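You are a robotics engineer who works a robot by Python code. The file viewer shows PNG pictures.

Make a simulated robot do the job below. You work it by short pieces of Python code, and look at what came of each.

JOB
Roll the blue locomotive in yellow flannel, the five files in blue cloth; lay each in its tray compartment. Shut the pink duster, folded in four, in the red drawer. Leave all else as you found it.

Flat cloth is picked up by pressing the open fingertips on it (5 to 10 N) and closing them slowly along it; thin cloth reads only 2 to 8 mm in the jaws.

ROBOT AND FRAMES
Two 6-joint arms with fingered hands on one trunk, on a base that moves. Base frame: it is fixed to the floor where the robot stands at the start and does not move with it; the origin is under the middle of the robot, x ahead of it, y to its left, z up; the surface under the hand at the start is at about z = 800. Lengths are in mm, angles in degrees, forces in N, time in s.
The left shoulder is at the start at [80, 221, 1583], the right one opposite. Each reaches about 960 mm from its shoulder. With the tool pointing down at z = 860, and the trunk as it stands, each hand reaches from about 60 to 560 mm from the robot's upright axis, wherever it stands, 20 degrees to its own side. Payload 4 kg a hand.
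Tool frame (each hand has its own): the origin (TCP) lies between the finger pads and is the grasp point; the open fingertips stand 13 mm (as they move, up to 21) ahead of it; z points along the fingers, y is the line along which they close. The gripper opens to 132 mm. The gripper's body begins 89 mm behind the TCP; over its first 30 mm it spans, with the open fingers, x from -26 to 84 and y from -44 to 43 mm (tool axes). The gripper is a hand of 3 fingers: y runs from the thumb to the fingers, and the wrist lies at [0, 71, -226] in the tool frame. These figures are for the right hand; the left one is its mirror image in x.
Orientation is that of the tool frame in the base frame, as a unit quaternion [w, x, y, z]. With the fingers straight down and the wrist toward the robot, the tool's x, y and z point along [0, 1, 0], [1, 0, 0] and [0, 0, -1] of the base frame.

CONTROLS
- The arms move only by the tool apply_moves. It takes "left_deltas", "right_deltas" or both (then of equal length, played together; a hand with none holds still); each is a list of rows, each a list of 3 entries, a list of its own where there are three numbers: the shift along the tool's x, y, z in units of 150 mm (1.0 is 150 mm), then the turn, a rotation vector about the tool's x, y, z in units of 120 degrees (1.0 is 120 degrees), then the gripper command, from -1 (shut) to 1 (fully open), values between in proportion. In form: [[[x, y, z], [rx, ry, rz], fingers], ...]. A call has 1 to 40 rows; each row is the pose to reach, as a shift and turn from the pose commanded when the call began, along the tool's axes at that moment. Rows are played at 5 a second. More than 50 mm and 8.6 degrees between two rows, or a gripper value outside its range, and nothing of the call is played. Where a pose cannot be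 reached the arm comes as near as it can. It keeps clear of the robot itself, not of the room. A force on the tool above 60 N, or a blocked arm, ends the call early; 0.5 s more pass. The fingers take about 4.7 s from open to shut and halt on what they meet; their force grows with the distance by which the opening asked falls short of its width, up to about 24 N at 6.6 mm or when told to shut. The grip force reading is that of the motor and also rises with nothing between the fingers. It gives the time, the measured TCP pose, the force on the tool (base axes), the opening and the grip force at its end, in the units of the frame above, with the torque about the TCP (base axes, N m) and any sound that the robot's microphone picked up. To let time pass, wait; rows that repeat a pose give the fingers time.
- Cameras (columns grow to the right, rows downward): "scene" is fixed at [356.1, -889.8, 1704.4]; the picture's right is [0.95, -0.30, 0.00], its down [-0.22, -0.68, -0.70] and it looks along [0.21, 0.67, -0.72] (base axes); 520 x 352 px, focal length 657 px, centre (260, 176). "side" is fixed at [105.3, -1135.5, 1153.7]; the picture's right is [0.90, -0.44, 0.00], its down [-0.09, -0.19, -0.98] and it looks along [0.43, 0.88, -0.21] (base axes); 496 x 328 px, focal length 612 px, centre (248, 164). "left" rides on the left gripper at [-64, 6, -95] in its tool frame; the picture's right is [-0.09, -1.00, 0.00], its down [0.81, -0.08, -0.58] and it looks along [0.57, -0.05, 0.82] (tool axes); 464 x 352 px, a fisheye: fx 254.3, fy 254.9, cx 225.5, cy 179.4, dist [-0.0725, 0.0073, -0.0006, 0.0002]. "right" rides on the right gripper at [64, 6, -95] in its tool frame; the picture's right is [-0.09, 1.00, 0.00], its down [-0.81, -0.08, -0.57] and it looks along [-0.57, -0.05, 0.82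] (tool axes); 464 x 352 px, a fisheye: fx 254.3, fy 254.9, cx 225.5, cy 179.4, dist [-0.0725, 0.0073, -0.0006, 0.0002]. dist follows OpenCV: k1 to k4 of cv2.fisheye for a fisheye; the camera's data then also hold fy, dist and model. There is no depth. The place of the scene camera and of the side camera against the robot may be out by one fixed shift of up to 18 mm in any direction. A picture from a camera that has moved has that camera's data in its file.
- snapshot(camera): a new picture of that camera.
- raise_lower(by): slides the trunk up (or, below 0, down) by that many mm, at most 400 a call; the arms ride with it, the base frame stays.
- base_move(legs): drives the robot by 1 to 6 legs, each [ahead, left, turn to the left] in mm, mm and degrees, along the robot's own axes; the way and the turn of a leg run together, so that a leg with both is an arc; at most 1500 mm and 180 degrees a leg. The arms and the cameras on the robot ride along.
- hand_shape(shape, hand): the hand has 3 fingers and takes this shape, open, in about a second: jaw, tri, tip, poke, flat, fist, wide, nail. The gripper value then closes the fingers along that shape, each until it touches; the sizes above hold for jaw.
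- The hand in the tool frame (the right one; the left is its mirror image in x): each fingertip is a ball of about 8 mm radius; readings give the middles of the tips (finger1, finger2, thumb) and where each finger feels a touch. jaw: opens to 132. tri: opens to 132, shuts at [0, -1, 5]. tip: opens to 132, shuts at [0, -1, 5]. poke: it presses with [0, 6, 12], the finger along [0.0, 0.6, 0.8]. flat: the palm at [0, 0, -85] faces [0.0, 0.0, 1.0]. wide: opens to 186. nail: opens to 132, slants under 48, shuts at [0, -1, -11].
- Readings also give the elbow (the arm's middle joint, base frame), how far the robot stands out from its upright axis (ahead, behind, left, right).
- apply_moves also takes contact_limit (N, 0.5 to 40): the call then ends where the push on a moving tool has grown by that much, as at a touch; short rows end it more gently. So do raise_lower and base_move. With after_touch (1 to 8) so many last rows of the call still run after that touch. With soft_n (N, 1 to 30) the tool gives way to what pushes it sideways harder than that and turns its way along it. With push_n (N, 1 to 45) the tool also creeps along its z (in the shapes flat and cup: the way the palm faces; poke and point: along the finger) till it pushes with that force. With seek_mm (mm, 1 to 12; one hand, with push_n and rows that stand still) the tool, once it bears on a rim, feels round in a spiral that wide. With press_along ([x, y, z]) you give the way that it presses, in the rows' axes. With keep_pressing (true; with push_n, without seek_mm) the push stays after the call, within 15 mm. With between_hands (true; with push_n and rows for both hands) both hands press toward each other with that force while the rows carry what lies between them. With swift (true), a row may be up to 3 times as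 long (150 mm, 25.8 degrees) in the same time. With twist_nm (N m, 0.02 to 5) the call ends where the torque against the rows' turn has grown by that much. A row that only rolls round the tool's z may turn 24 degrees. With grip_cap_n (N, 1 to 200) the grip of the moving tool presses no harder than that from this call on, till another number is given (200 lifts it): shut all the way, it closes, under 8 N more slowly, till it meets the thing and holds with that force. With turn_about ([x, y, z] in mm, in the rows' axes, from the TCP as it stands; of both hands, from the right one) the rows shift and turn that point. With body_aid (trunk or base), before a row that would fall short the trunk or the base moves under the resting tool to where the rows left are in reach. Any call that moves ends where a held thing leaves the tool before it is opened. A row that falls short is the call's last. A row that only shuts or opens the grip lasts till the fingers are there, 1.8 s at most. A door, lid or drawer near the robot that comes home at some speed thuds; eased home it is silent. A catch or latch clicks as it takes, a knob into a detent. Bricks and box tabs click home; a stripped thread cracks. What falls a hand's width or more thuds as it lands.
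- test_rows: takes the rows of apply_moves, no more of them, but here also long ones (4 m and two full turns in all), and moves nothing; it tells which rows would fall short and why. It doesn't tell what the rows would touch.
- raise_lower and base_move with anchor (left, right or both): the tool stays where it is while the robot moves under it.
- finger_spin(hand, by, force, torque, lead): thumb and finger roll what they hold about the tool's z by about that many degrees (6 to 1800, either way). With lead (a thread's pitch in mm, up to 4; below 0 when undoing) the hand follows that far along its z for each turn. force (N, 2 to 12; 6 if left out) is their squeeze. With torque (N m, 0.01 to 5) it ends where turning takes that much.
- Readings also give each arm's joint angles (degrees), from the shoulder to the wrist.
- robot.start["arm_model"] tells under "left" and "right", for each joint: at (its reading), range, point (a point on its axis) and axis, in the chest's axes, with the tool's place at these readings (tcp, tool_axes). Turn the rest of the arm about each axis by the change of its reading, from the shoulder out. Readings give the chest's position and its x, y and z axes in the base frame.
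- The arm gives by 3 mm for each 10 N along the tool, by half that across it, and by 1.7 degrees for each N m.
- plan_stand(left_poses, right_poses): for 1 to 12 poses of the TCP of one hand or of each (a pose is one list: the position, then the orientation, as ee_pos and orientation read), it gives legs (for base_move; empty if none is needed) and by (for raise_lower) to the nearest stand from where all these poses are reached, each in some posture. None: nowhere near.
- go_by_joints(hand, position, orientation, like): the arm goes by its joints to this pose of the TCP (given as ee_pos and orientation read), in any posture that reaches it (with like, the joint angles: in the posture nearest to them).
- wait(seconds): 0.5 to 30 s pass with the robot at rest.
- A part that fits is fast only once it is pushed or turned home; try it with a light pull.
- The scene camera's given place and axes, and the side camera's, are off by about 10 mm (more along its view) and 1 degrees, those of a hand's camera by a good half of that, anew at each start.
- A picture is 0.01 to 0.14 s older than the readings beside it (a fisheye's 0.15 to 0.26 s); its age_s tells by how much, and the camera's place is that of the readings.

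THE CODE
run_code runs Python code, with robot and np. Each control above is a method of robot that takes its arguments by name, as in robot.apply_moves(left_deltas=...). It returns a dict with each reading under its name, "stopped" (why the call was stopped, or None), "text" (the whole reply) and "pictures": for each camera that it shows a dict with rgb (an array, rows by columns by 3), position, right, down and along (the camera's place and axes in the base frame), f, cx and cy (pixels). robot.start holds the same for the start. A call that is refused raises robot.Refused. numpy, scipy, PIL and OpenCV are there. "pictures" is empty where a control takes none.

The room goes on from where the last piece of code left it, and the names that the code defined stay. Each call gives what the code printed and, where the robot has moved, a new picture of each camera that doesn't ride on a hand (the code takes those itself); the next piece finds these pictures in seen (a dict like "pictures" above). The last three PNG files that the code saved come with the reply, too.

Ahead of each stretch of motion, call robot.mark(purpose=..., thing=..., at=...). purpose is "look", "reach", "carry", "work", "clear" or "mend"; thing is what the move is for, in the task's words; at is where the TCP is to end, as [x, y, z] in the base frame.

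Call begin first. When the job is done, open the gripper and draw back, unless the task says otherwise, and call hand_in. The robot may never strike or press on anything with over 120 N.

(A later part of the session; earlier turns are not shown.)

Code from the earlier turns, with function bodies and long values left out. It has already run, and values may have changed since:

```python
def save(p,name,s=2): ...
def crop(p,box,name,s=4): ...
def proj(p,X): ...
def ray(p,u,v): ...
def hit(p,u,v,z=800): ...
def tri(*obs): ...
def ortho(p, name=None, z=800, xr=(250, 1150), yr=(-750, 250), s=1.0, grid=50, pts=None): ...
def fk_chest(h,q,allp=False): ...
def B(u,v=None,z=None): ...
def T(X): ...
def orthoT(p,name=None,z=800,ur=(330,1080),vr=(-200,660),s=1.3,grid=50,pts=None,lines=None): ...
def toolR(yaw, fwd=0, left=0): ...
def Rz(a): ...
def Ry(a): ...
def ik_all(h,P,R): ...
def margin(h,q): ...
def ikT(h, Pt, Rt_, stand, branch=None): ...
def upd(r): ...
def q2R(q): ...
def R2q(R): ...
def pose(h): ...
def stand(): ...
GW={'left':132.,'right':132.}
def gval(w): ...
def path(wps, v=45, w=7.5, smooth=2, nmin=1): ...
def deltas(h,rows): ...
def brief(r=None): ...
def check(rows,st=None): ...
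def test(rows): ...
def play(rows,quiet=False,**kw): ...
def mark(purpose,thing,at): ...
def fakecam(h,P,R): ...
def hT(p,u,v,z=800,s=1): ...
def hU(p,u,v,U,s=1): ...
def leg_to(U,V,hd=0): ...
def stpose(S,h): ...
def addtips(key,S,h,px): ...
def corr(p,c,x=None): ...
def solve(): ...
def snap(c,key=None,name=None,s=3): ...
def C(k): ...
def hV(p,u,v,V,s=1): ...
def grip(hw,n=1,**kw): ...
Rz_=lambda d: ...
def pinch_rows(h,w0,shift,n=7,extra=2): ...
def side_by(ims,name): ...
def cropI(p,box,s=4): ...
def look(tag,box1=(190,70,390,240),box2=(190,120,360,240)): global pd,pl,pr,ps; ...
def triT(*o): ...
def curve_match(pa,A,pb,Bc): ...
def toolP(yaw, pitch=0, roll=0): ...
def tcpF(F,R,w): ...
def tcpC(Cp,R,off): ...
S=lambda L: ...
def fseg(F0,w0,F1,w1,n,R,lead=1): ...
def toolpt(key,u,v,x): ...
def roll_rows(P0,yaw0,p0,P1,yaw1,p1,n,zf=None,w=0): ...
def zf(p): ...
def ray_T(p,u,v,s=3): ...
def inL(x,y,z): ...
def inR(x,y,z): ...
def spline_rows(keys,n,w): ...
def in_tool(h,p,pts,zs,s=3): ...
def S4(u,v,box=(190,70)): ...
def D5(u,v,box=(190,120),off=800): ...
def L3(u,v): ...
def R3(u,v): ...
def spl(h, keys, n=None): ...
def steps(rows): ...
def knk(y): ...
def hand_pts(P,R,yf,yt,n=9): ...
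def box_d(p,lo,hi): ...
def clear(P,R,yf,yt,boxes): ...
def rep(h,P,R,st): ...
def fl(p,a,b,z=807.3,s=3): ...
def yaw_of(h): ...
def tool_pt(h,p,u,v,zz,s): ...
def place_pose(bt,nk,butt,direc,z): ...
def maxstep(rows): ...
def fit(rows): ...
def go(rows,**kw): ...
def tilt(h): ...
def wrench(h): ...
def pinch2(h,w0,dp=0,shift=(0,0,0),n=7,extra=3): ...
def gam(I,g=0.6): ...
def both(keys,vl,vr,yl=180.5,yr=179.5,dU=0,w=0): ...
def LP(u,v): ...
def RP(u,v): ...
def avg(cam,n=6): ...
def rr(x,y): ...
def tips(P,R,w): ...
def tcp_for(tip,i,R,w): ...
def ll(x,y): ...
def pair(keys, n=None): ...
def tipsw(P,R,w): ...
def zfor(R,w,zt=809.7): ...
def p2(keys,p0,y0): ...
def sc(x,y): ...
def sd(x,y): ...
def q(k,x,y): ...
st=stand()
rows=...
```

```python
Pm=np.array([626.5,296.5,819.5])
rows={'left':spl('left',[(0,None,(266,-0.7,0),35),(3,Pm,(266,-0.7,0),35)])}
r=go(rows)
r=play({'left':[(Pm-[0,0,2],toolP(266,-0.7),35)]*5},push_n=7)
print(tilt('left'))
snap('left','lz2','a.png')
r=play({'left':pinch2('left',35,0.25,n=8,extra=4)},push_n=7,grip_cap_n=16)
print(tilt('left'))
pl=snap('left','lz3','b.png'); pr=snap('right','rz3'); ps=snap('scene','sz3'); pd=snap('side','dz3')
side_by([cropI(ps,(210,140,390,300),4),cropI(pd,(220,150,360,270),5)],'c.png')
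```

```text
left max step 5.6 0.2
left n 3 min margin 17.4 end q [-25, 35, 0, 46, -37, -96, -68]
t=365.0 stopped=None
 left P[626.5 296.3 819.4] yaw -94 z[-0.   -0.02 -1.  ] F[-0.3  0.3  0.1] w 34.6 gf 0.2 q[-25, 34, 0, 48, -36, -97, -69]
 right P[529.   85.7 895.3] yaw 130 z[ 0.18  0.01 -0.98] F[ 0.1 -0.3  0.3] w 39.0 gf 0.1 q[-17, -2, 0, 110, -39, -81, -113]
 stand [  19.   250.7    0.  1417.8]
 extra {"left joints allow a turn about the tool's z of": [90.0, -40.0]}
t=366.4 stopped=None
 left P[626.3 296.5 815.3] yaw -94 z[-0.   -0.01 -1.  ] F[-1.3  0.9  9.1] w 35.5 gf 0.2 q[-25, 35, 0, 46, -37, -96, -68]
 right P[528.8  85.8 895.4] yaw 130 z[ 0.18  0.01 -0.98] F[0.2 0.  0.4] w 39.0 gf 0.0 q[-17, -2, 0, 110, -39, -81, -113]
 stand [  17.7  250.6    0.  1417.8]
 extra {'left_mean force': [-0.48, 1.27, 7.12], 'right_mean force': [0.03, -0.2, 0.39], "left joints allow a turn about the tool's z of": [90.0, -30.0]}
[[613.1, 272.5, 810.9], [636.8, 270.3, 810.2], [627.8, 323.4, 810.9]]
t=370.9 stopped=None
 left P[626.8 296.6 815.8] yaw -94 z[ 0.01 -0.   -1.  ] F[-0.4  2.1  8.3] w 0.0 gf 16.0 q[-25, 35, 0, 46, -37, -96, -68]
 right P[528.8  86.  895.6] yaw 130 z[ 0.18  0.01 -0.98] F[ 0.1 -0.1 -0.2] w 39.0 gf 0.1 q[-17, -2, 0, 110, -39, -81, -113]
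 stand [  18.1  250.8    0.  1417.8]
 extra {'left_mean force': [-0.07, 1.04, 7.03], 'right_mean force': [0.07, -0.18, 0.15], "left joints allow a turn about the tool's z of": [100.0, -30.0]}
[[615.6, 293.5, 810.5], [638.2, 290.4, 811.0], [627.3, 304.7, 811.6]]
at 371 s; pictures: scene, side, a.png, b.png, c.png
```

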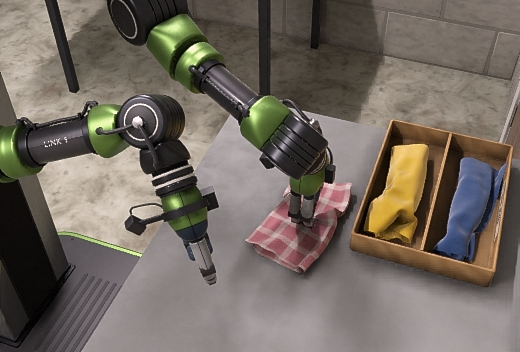

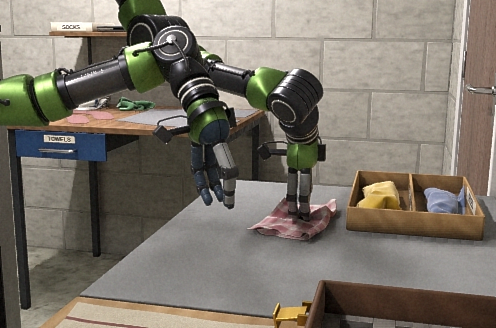

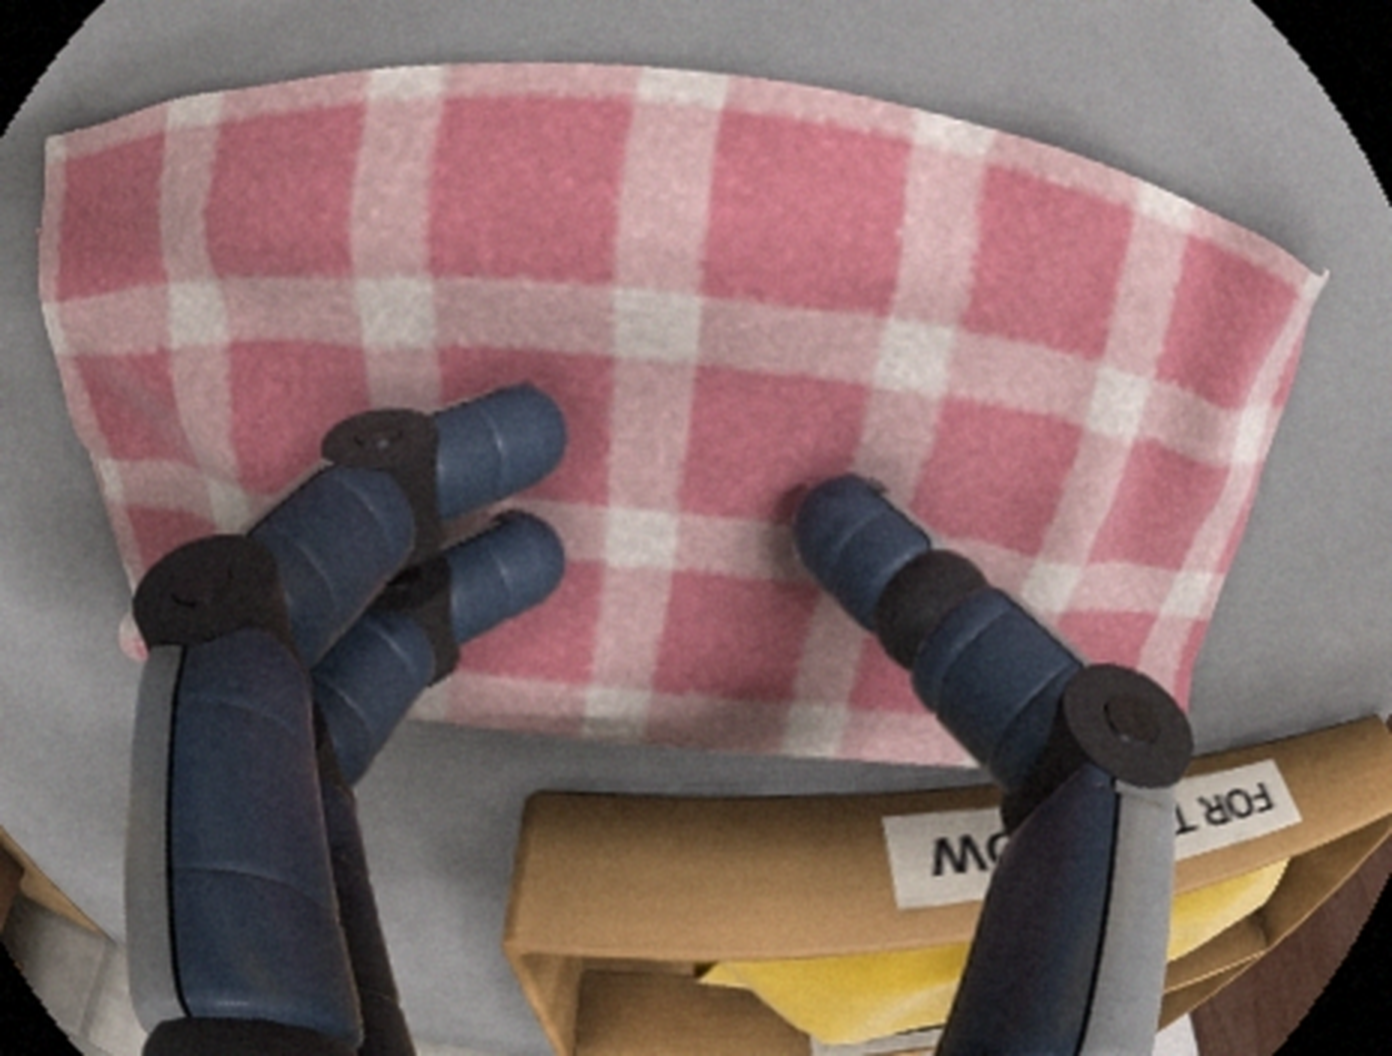

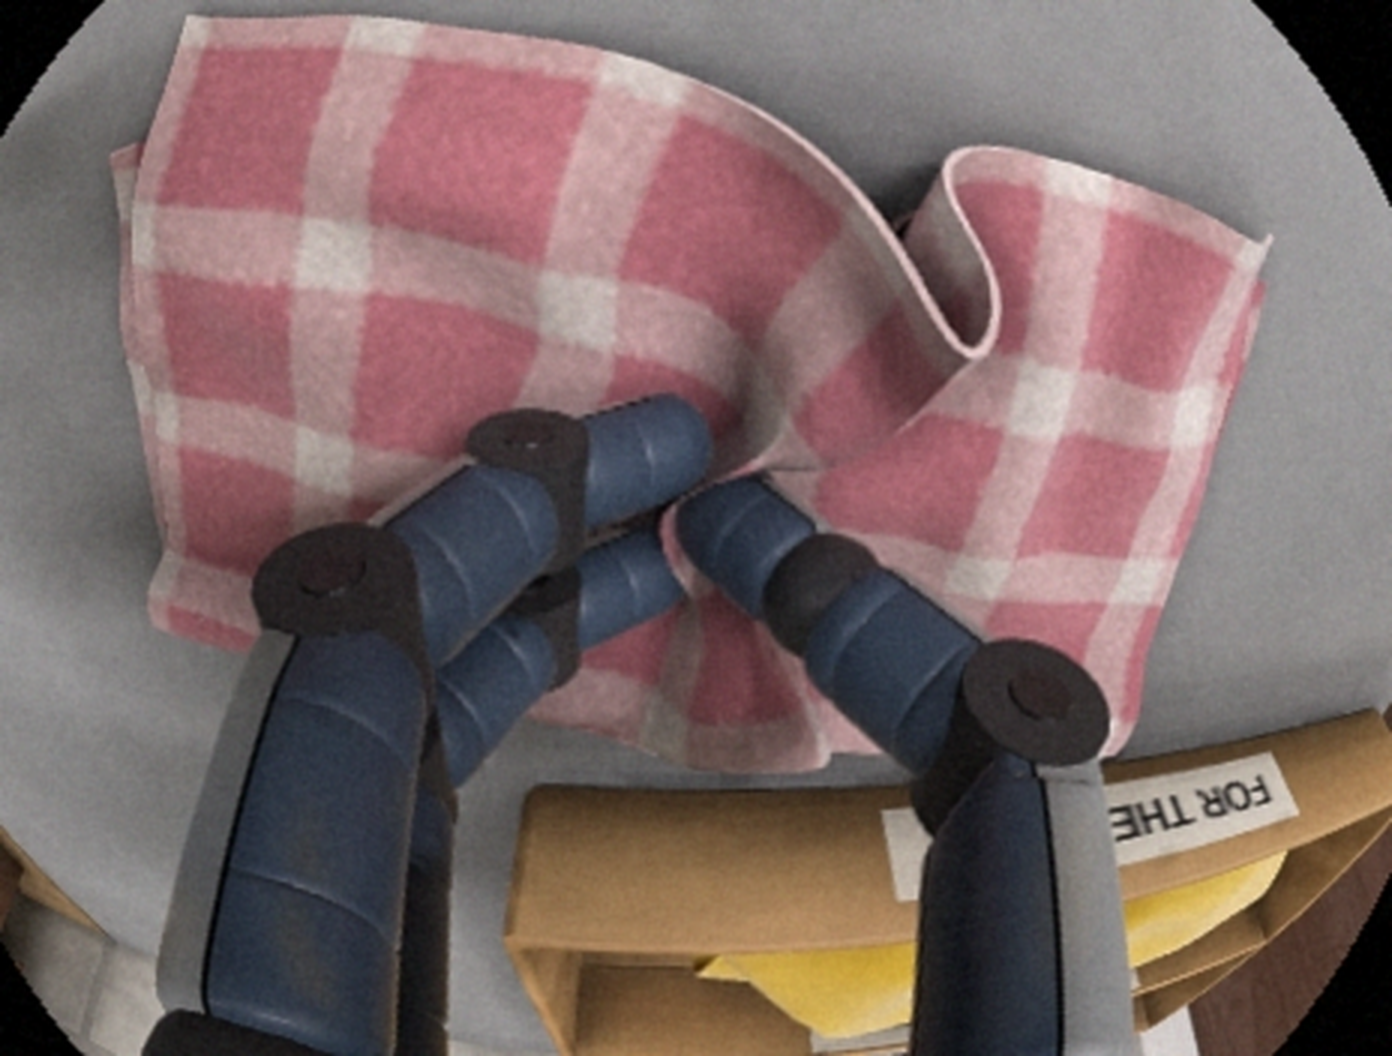

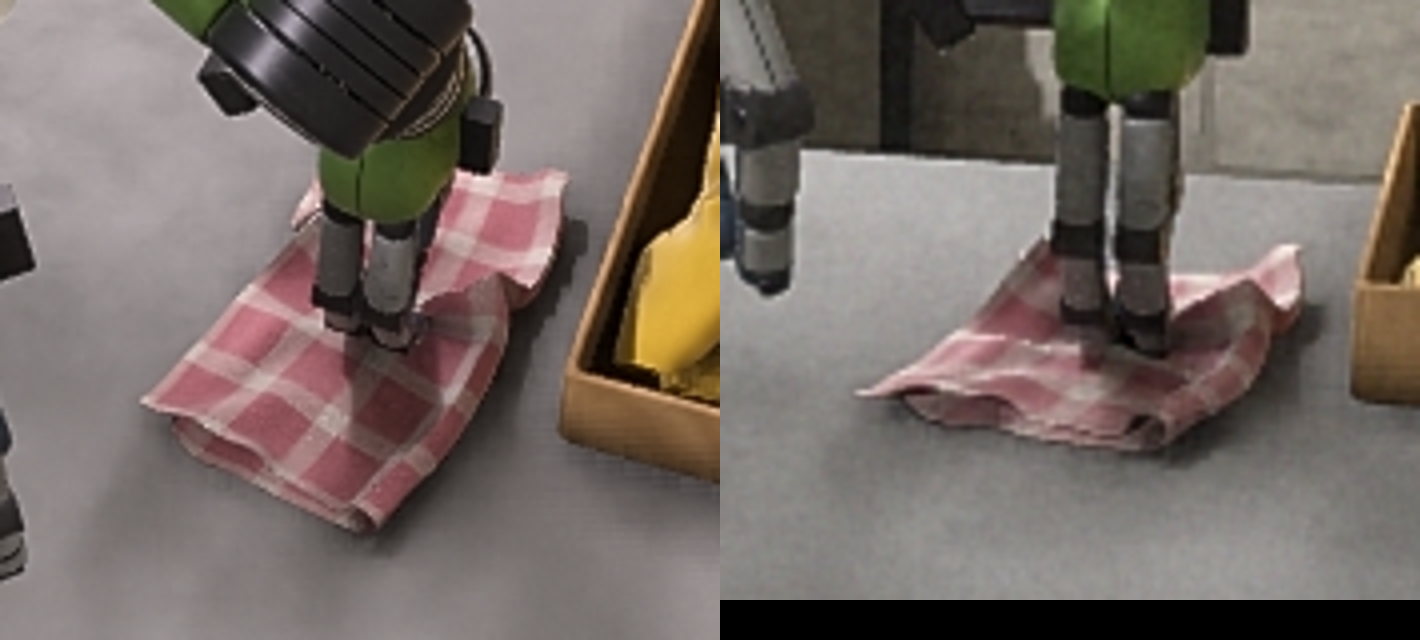

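```python
mark('work','pink duster',(624,296,862))
rows={'left':spl('left',[(0,None,(266,-0.4,0),0),(3,(626.5,296.5,828),(266,-0.5,0),0),(7,(623,296.5,862),(266,-1,0),0)])}
r=go(rows)
look('z4',(210,120,390,300),(220,140,360,270))
```

```text
left max step 10.6 0.6
left n 7 min margin 12.0 end q [-25, 33, 0, 57, -37, -103, -74]
t=372.7 stopped=None
 left P[621.8 296.8 858.3] yaw -94 z[-0.   -0.02 -1.  ] F[-0.5  0.2 -0.4] w 0.0 gf 15.9 q[-25, 32, 0, 59, -37, -104, -74]
 right P[529.1  85.9 895.4] yaw 130 z[ 0.18  0.01 -0.98] F[ 0.4 -0.2  0.2] w 39.0 gf 0.1 q[-17, -2, 0, 110, -39, -81, -113]
 stand [  18.8  250.7    0.  1417.8]
 extra {"left joints allow a turn about the tool's z of": [90.0, -30.0]}
at 373 s; pictures: scene, side, b.png, a.png, c.png
```

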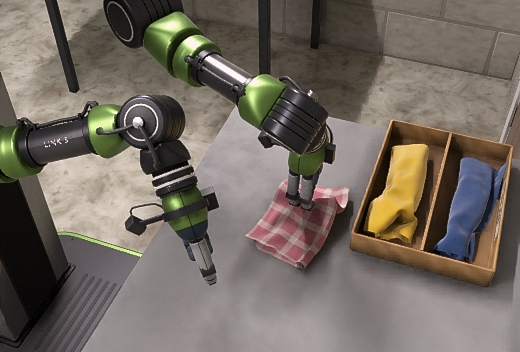

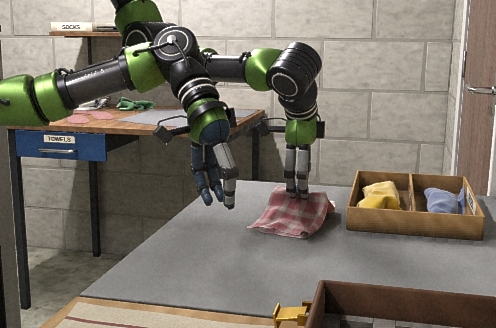

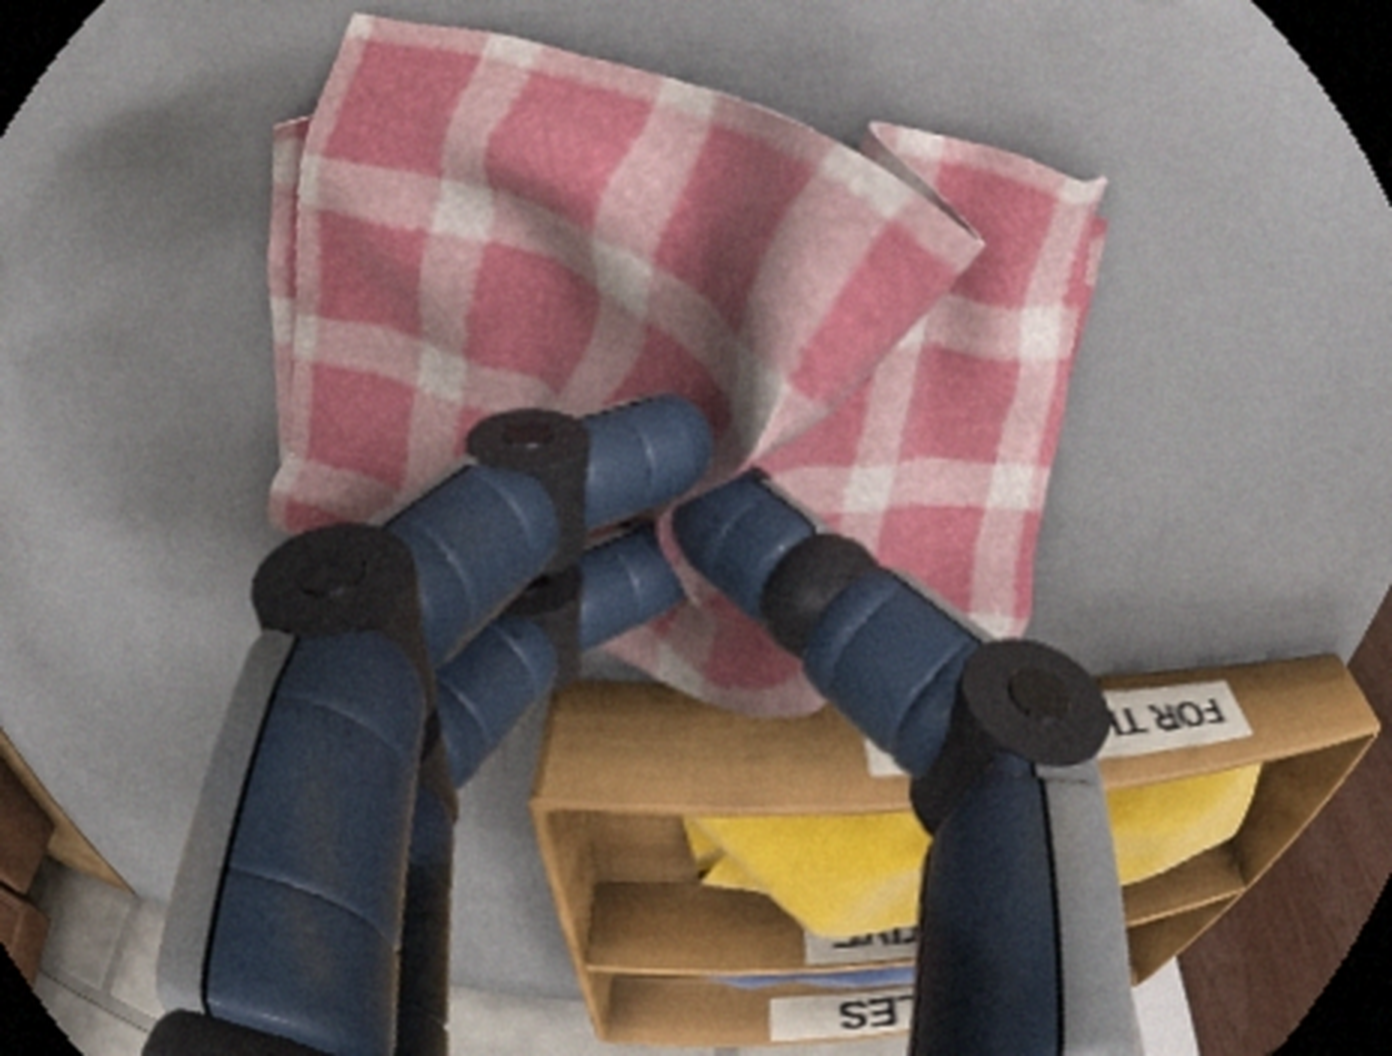

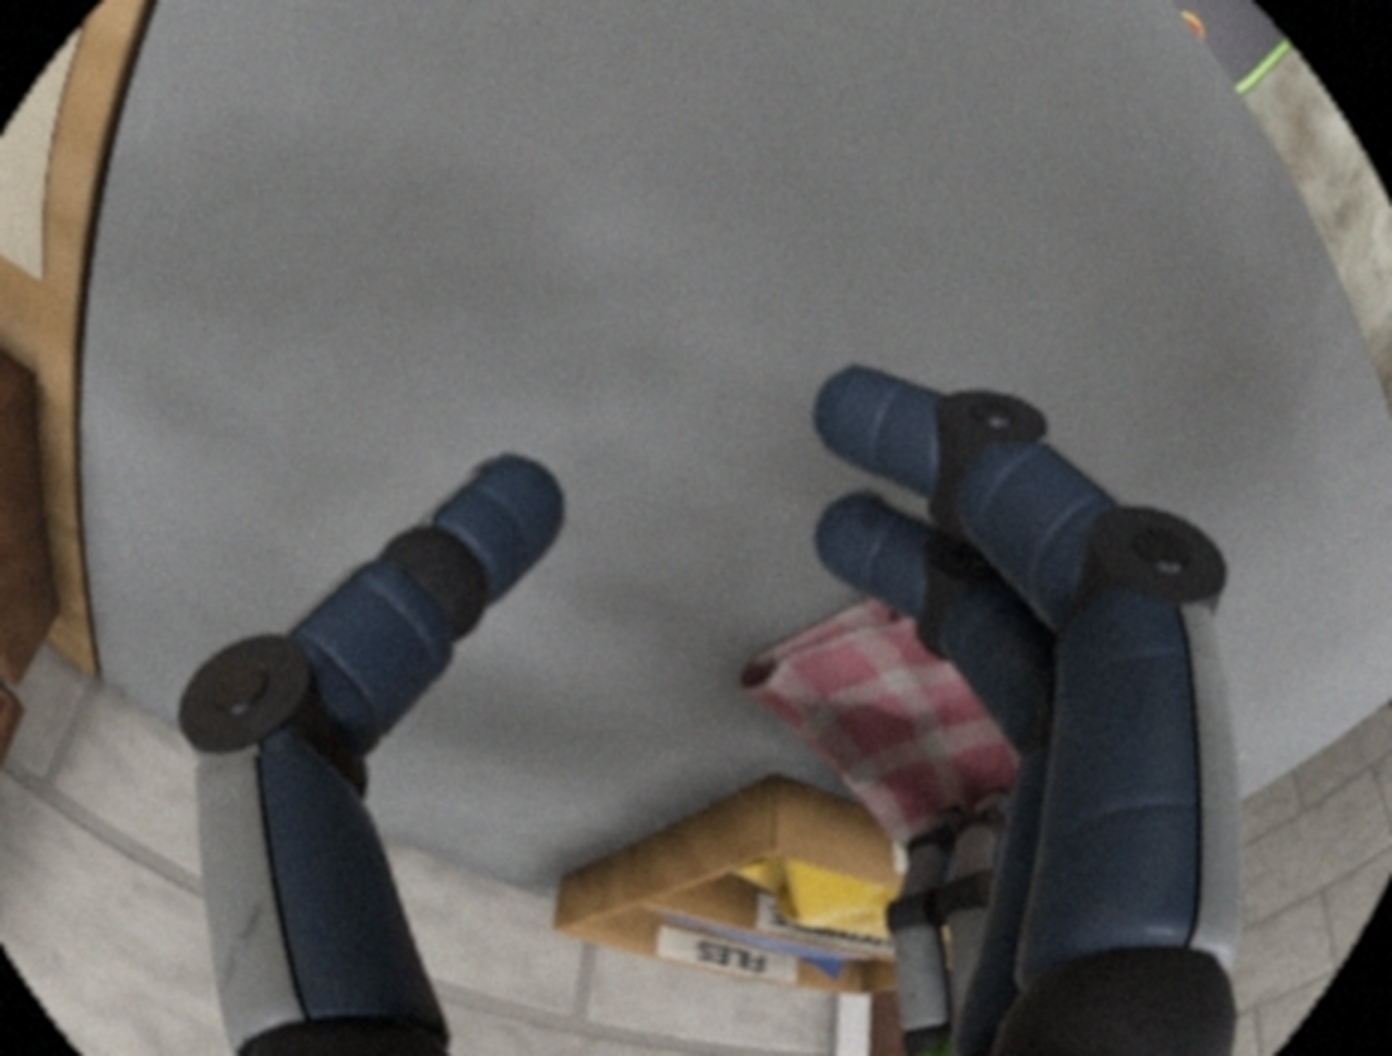

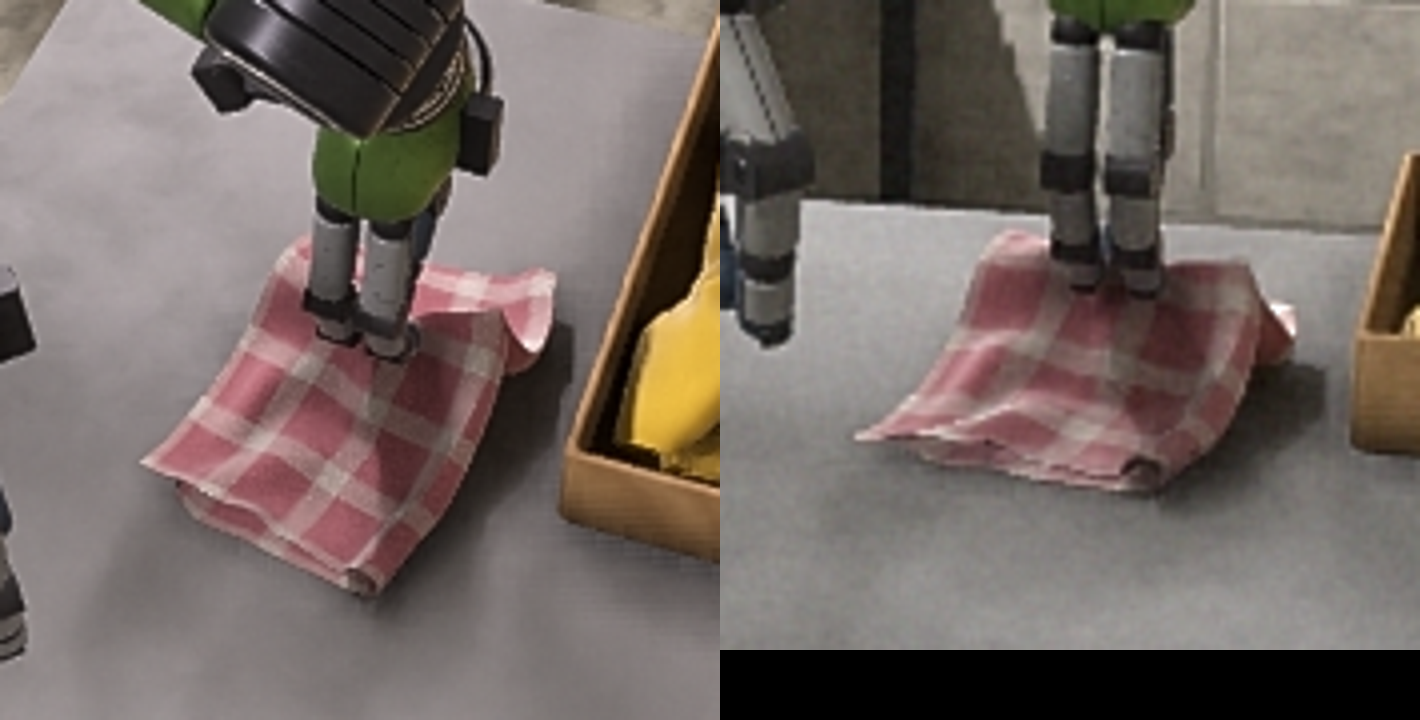

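```python
mark('work','pink duster',(622,297,960))
r=upd(robot.raise_lower(by=102)); brief(r)
look('z5',(220,90,400,290),(230,110,370,260))
```

```text
t=374.8 stopped=None
 left P[622.2 297.2 960.1] yaw -94 z[-0.01 -0.02 -1.  ] F[-1.1  0.4  0. ] w 0.0 gf 15.8 q[-25, 32, 0, 59, -37, -104, -74]
 right P[529.2  85.5 996.6] yaw 130 z[ 0.18  0.01 -0.98] F[-0.5 -0.4  0.1] w 39.0 gf 0.0 q[-17, -2, 0, 110, -39, -81, -113]
 stand [  19.4  250.5    0.  1519.8]
at 376 s; pictures: scene, side, b.png, a.png, c.png
```

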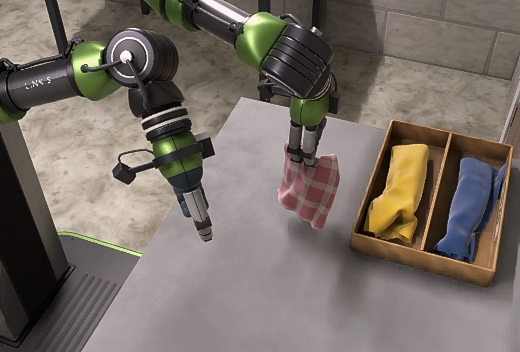

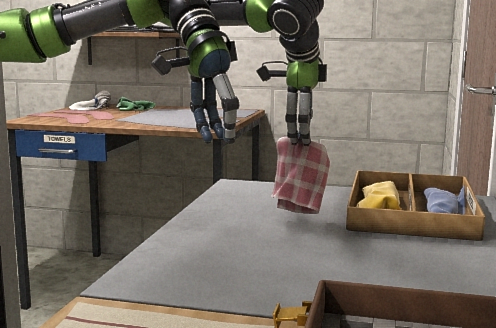

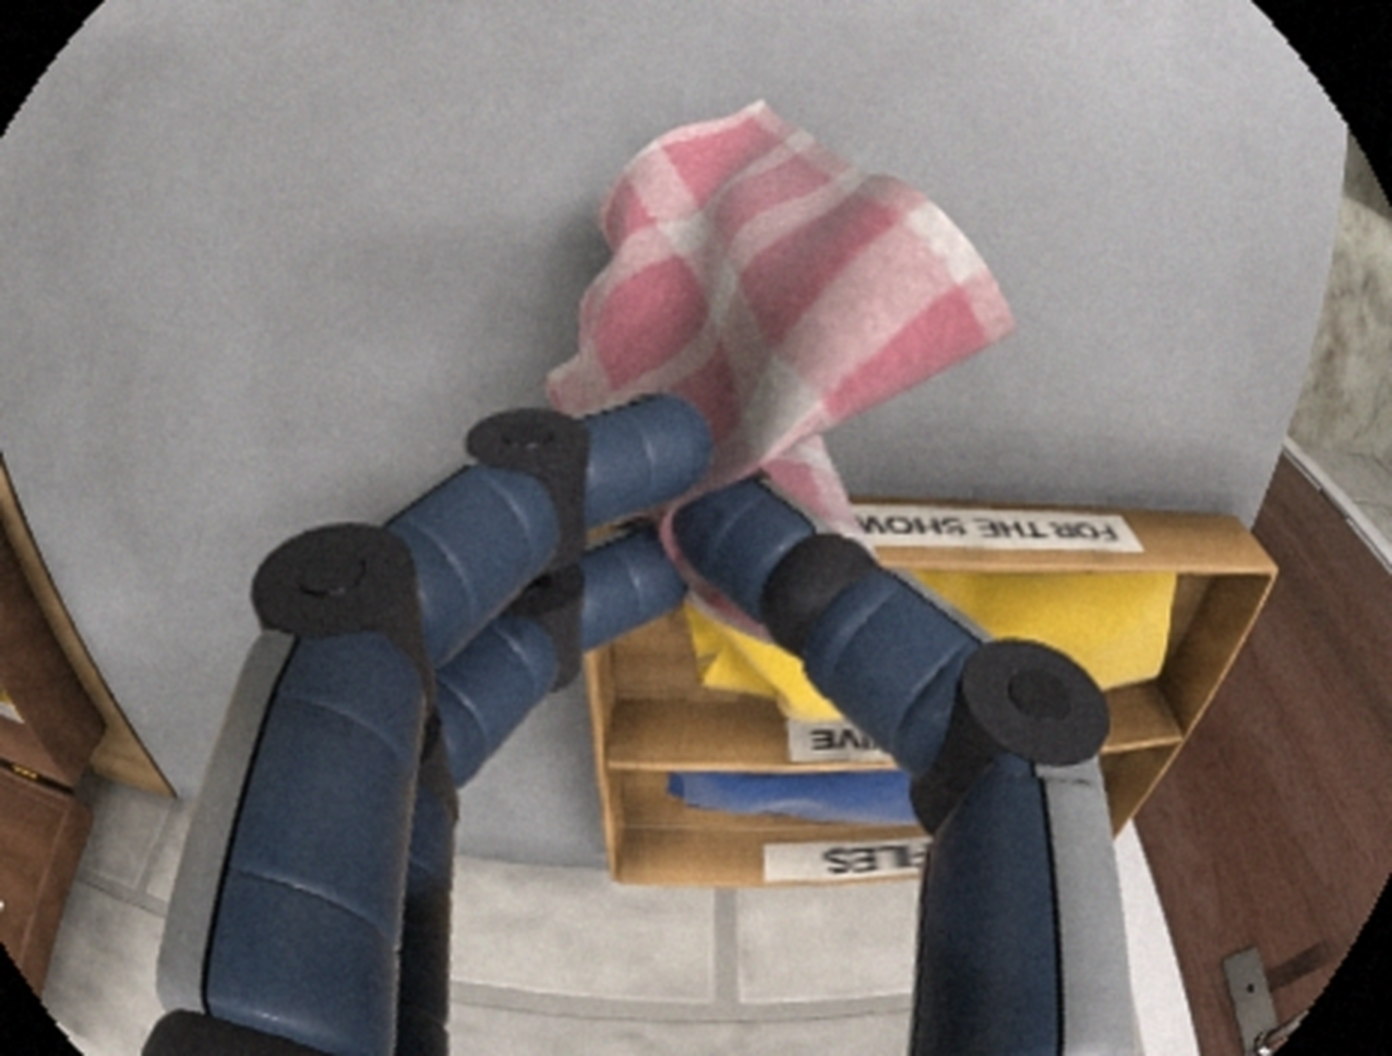

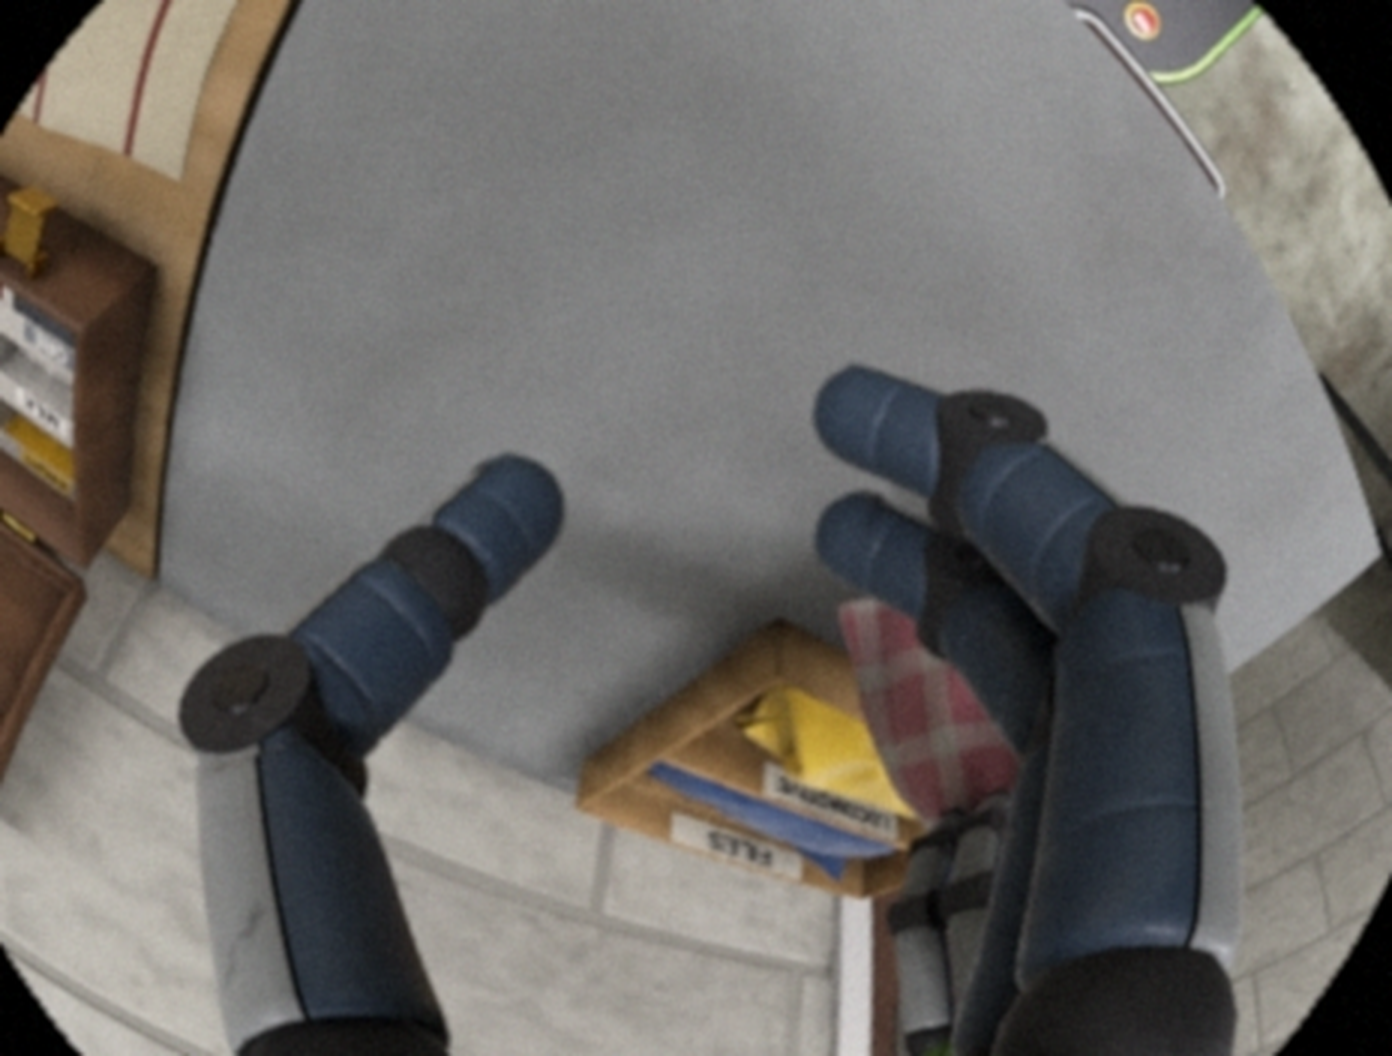

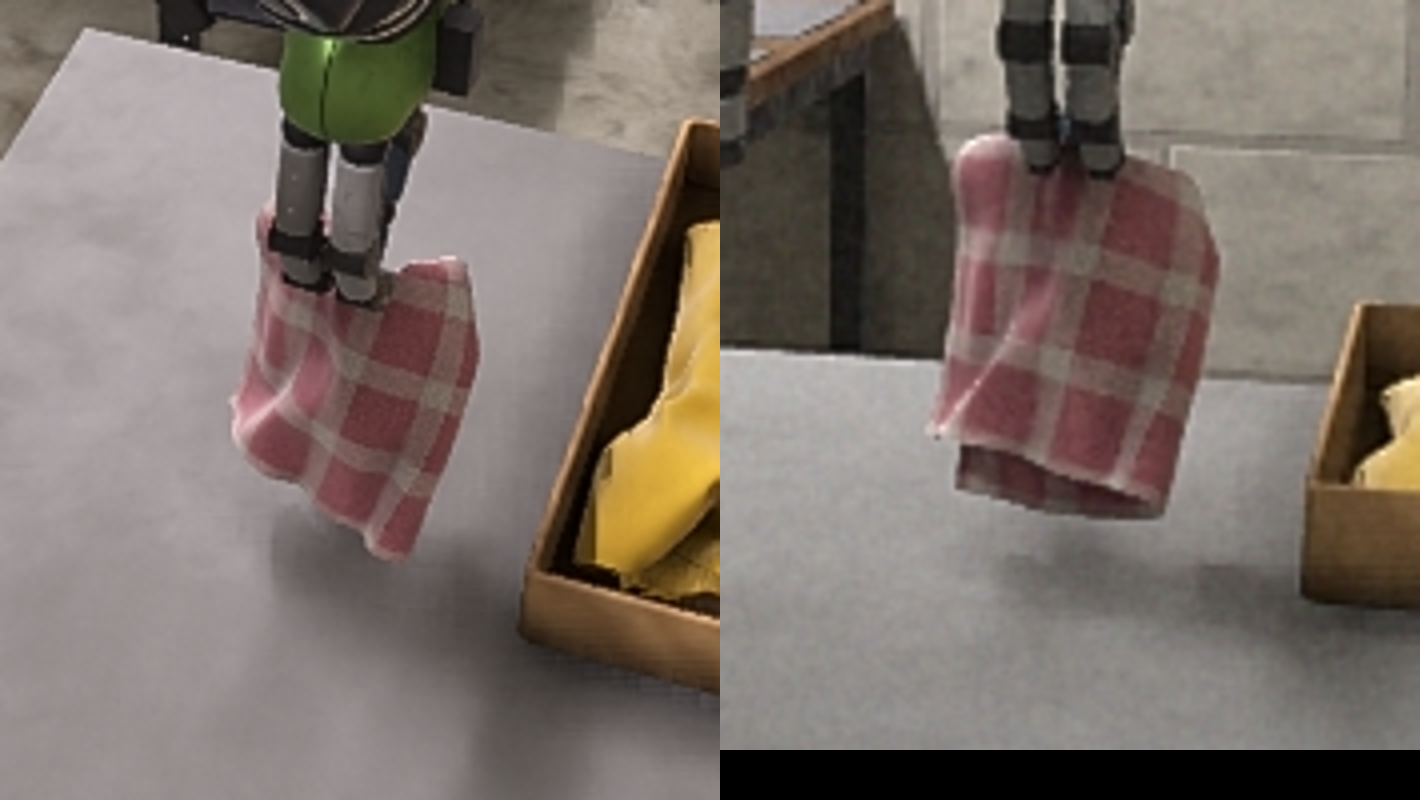

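```python
print(stand(), pose('left')[0], pose('right')[0], GW)
```

```text
(np.float64(19.362136177023537), np.float64(250.51276950020412), np.float64(0.0), np.float64(1519.8)) [622.22293656 297.21261283 960.1       ] [529.22740293  85.50980055 996.6       ] {'left': 0, 'right': 40}
at 376 s; pictures: none, as the robot has not moved
```

```python
from PIL import Image
s=robot.snapshot(camera='scene'); print(s.keys())
d=robot.snapshot(camera='side')
l=robot.snapshot(camera='left')
r_=robot.snapshot(camera='right')
def up(a,k): 
    im=Image.fromarray(a); return im.resize((im.width*k,im.height*k),Image.BICUBIC)
up(s['pictures']['scene']['rgb'],3).save('a.png')
up(d['pictures']['side']['rgb'],3).save('b.png')
im=Image.new('RGB',(464*4,352*2)); im.paste(up(l['pictures']['left']['rgb'],2),(0,0)); im.paste(up(r_['pictures']['right']['rgb'],2),(928,0)); im.save('c.png')
```

```text
dict_keys(['stopped', 'text', 'taken', 'pictures'])
at 376 s; pictures: a.png, b.png, c.png
```

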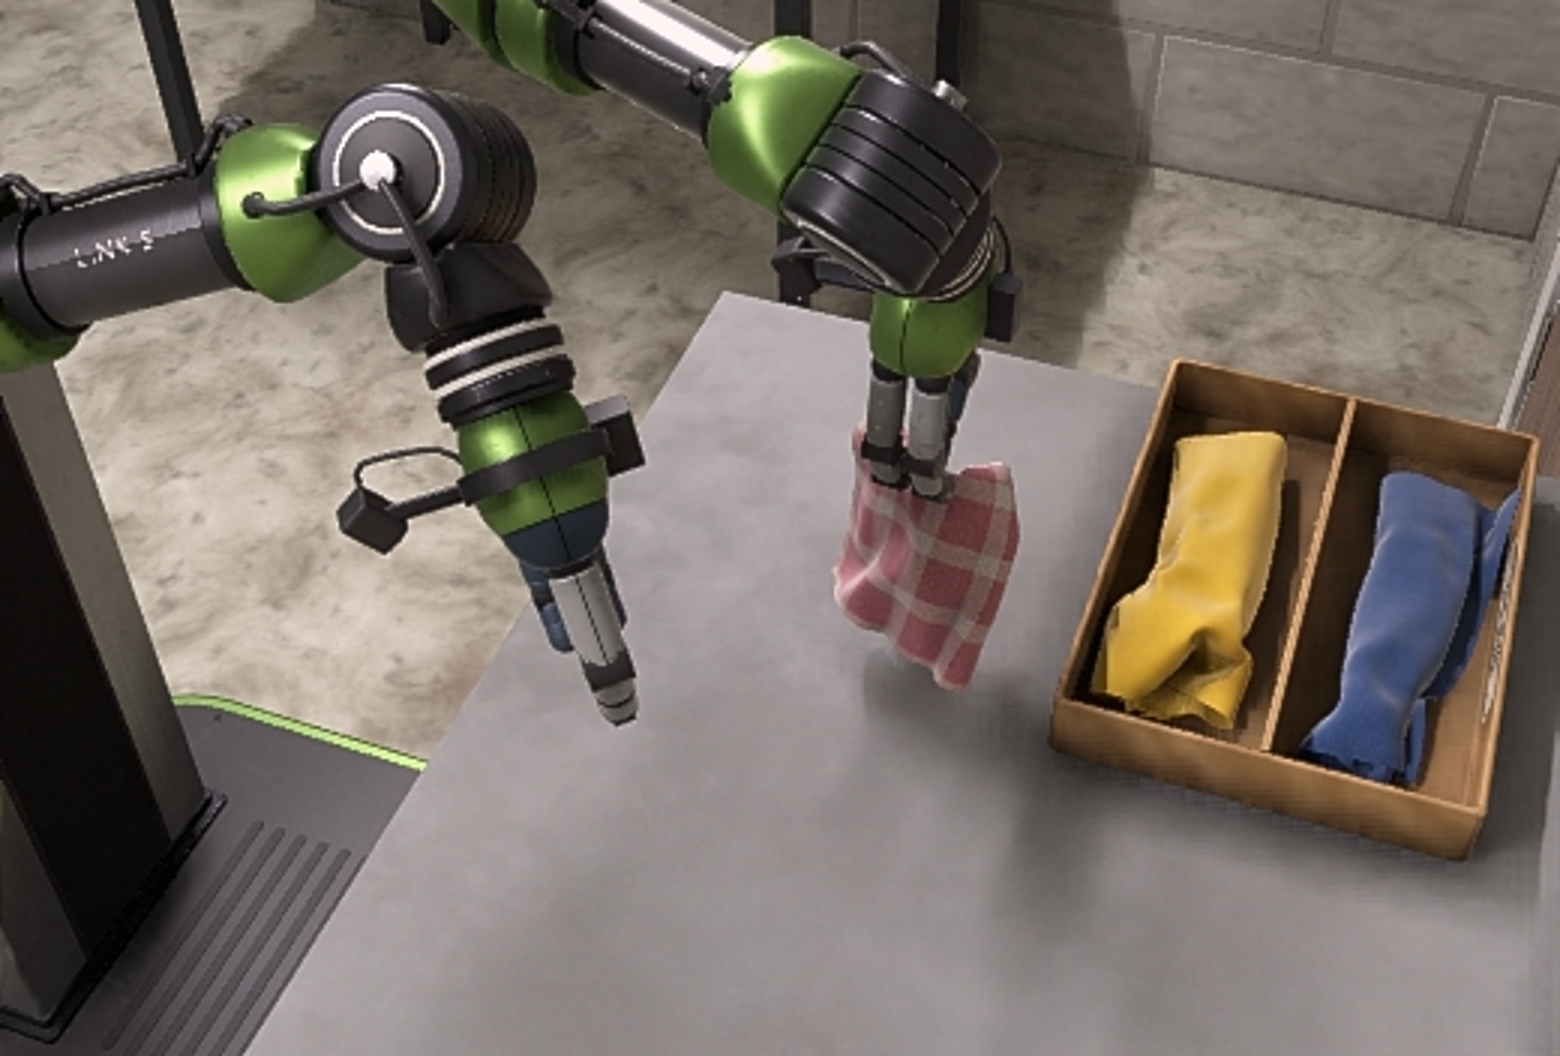

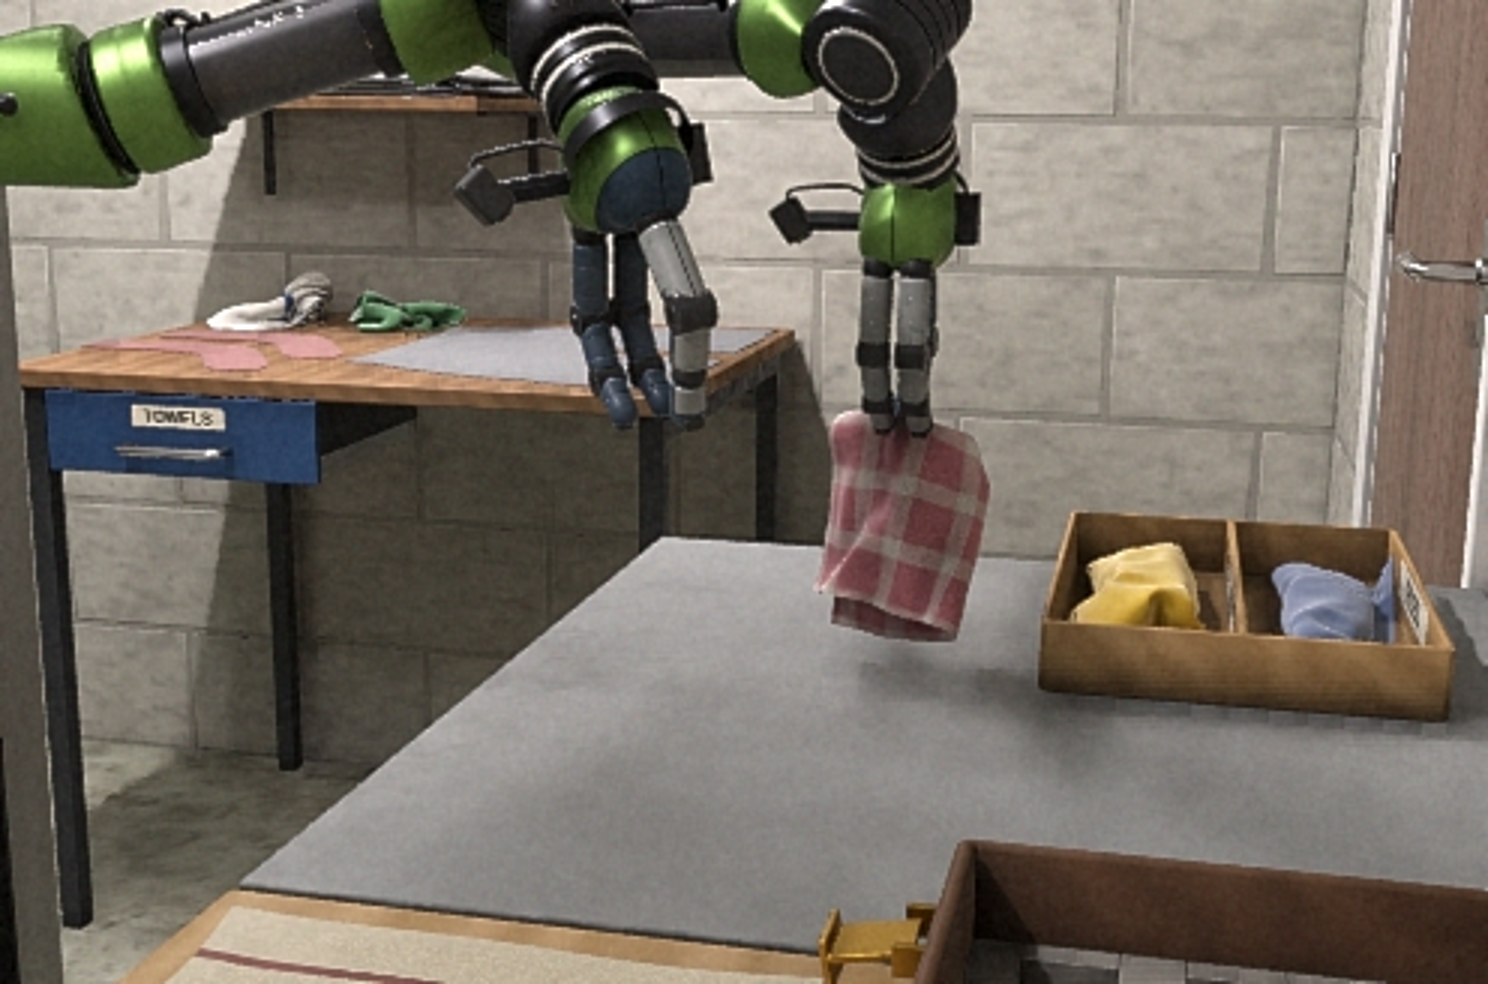

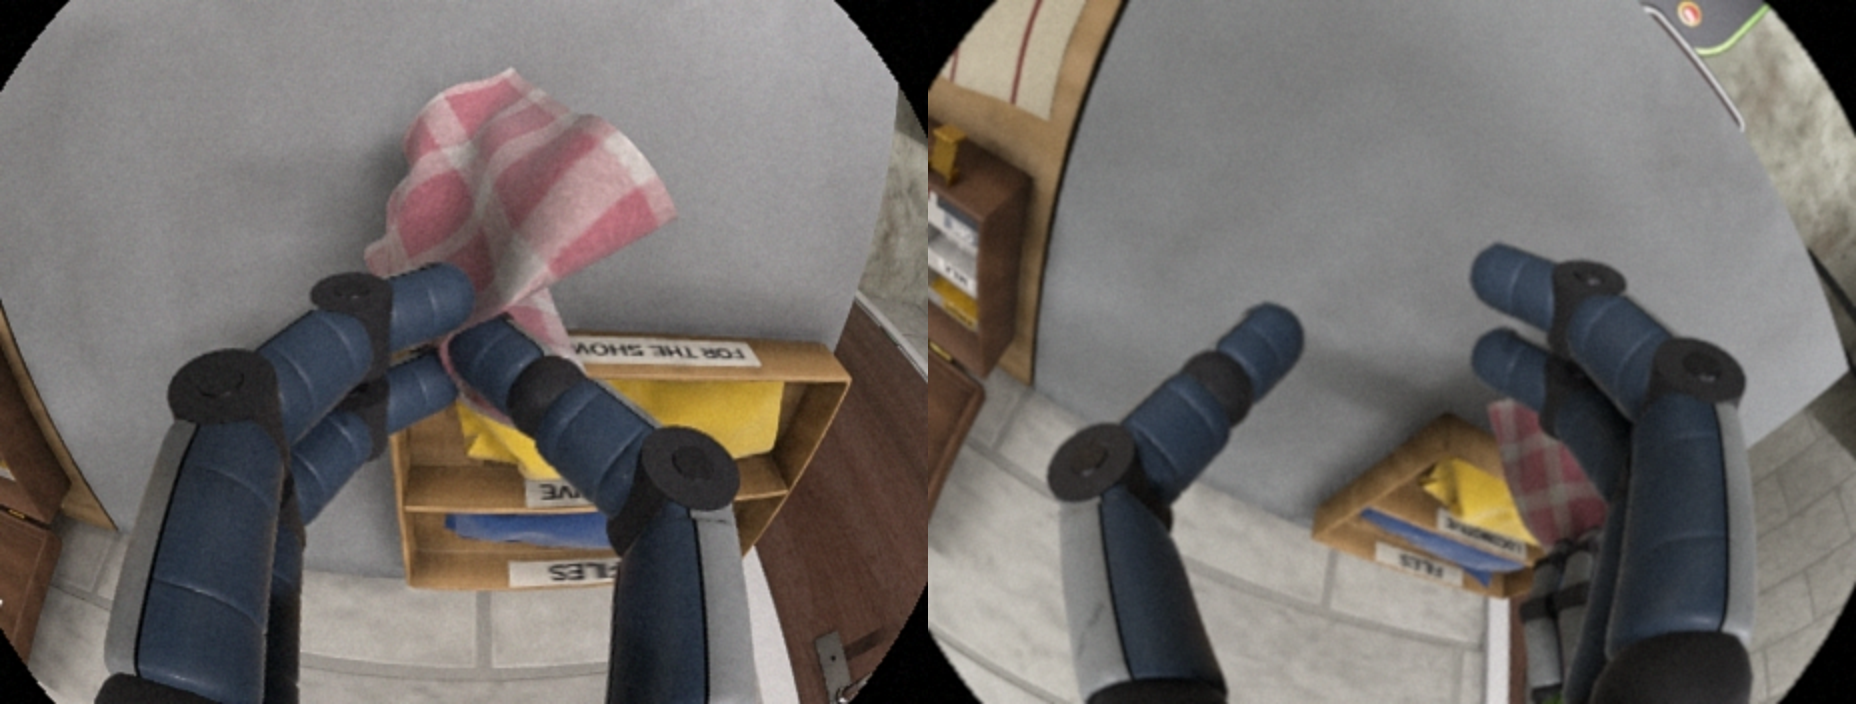

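```python
look('z6',(260,120,360,240),(260,120,350,230))
def avg(c,n=6):
    a=np.mean([robot.snapshot(camera=c)['pictures'][c]['rgb'].astype(float) for _ in range(n)],0); return a
A=avg('scene');D=avg('side');L=avg('left')
def cr(a,box,s,g=0.8):
    x=(np.clip(a/255,0,1)**g*255).astype(np.uint8)
    im=Image.fromarray(x).crop(box); return im.resize((im.width*s,im.height*s),Image.LANCZOS)
side_by([cr(A,(265,130,355,240),8),cr(D,(260,125,345,225),9)],'c.png')
cr(L,(160,20,360,230),5).save('b.png')
```

```text
at 376 s; pictures: a.png, c.png, b.png
```

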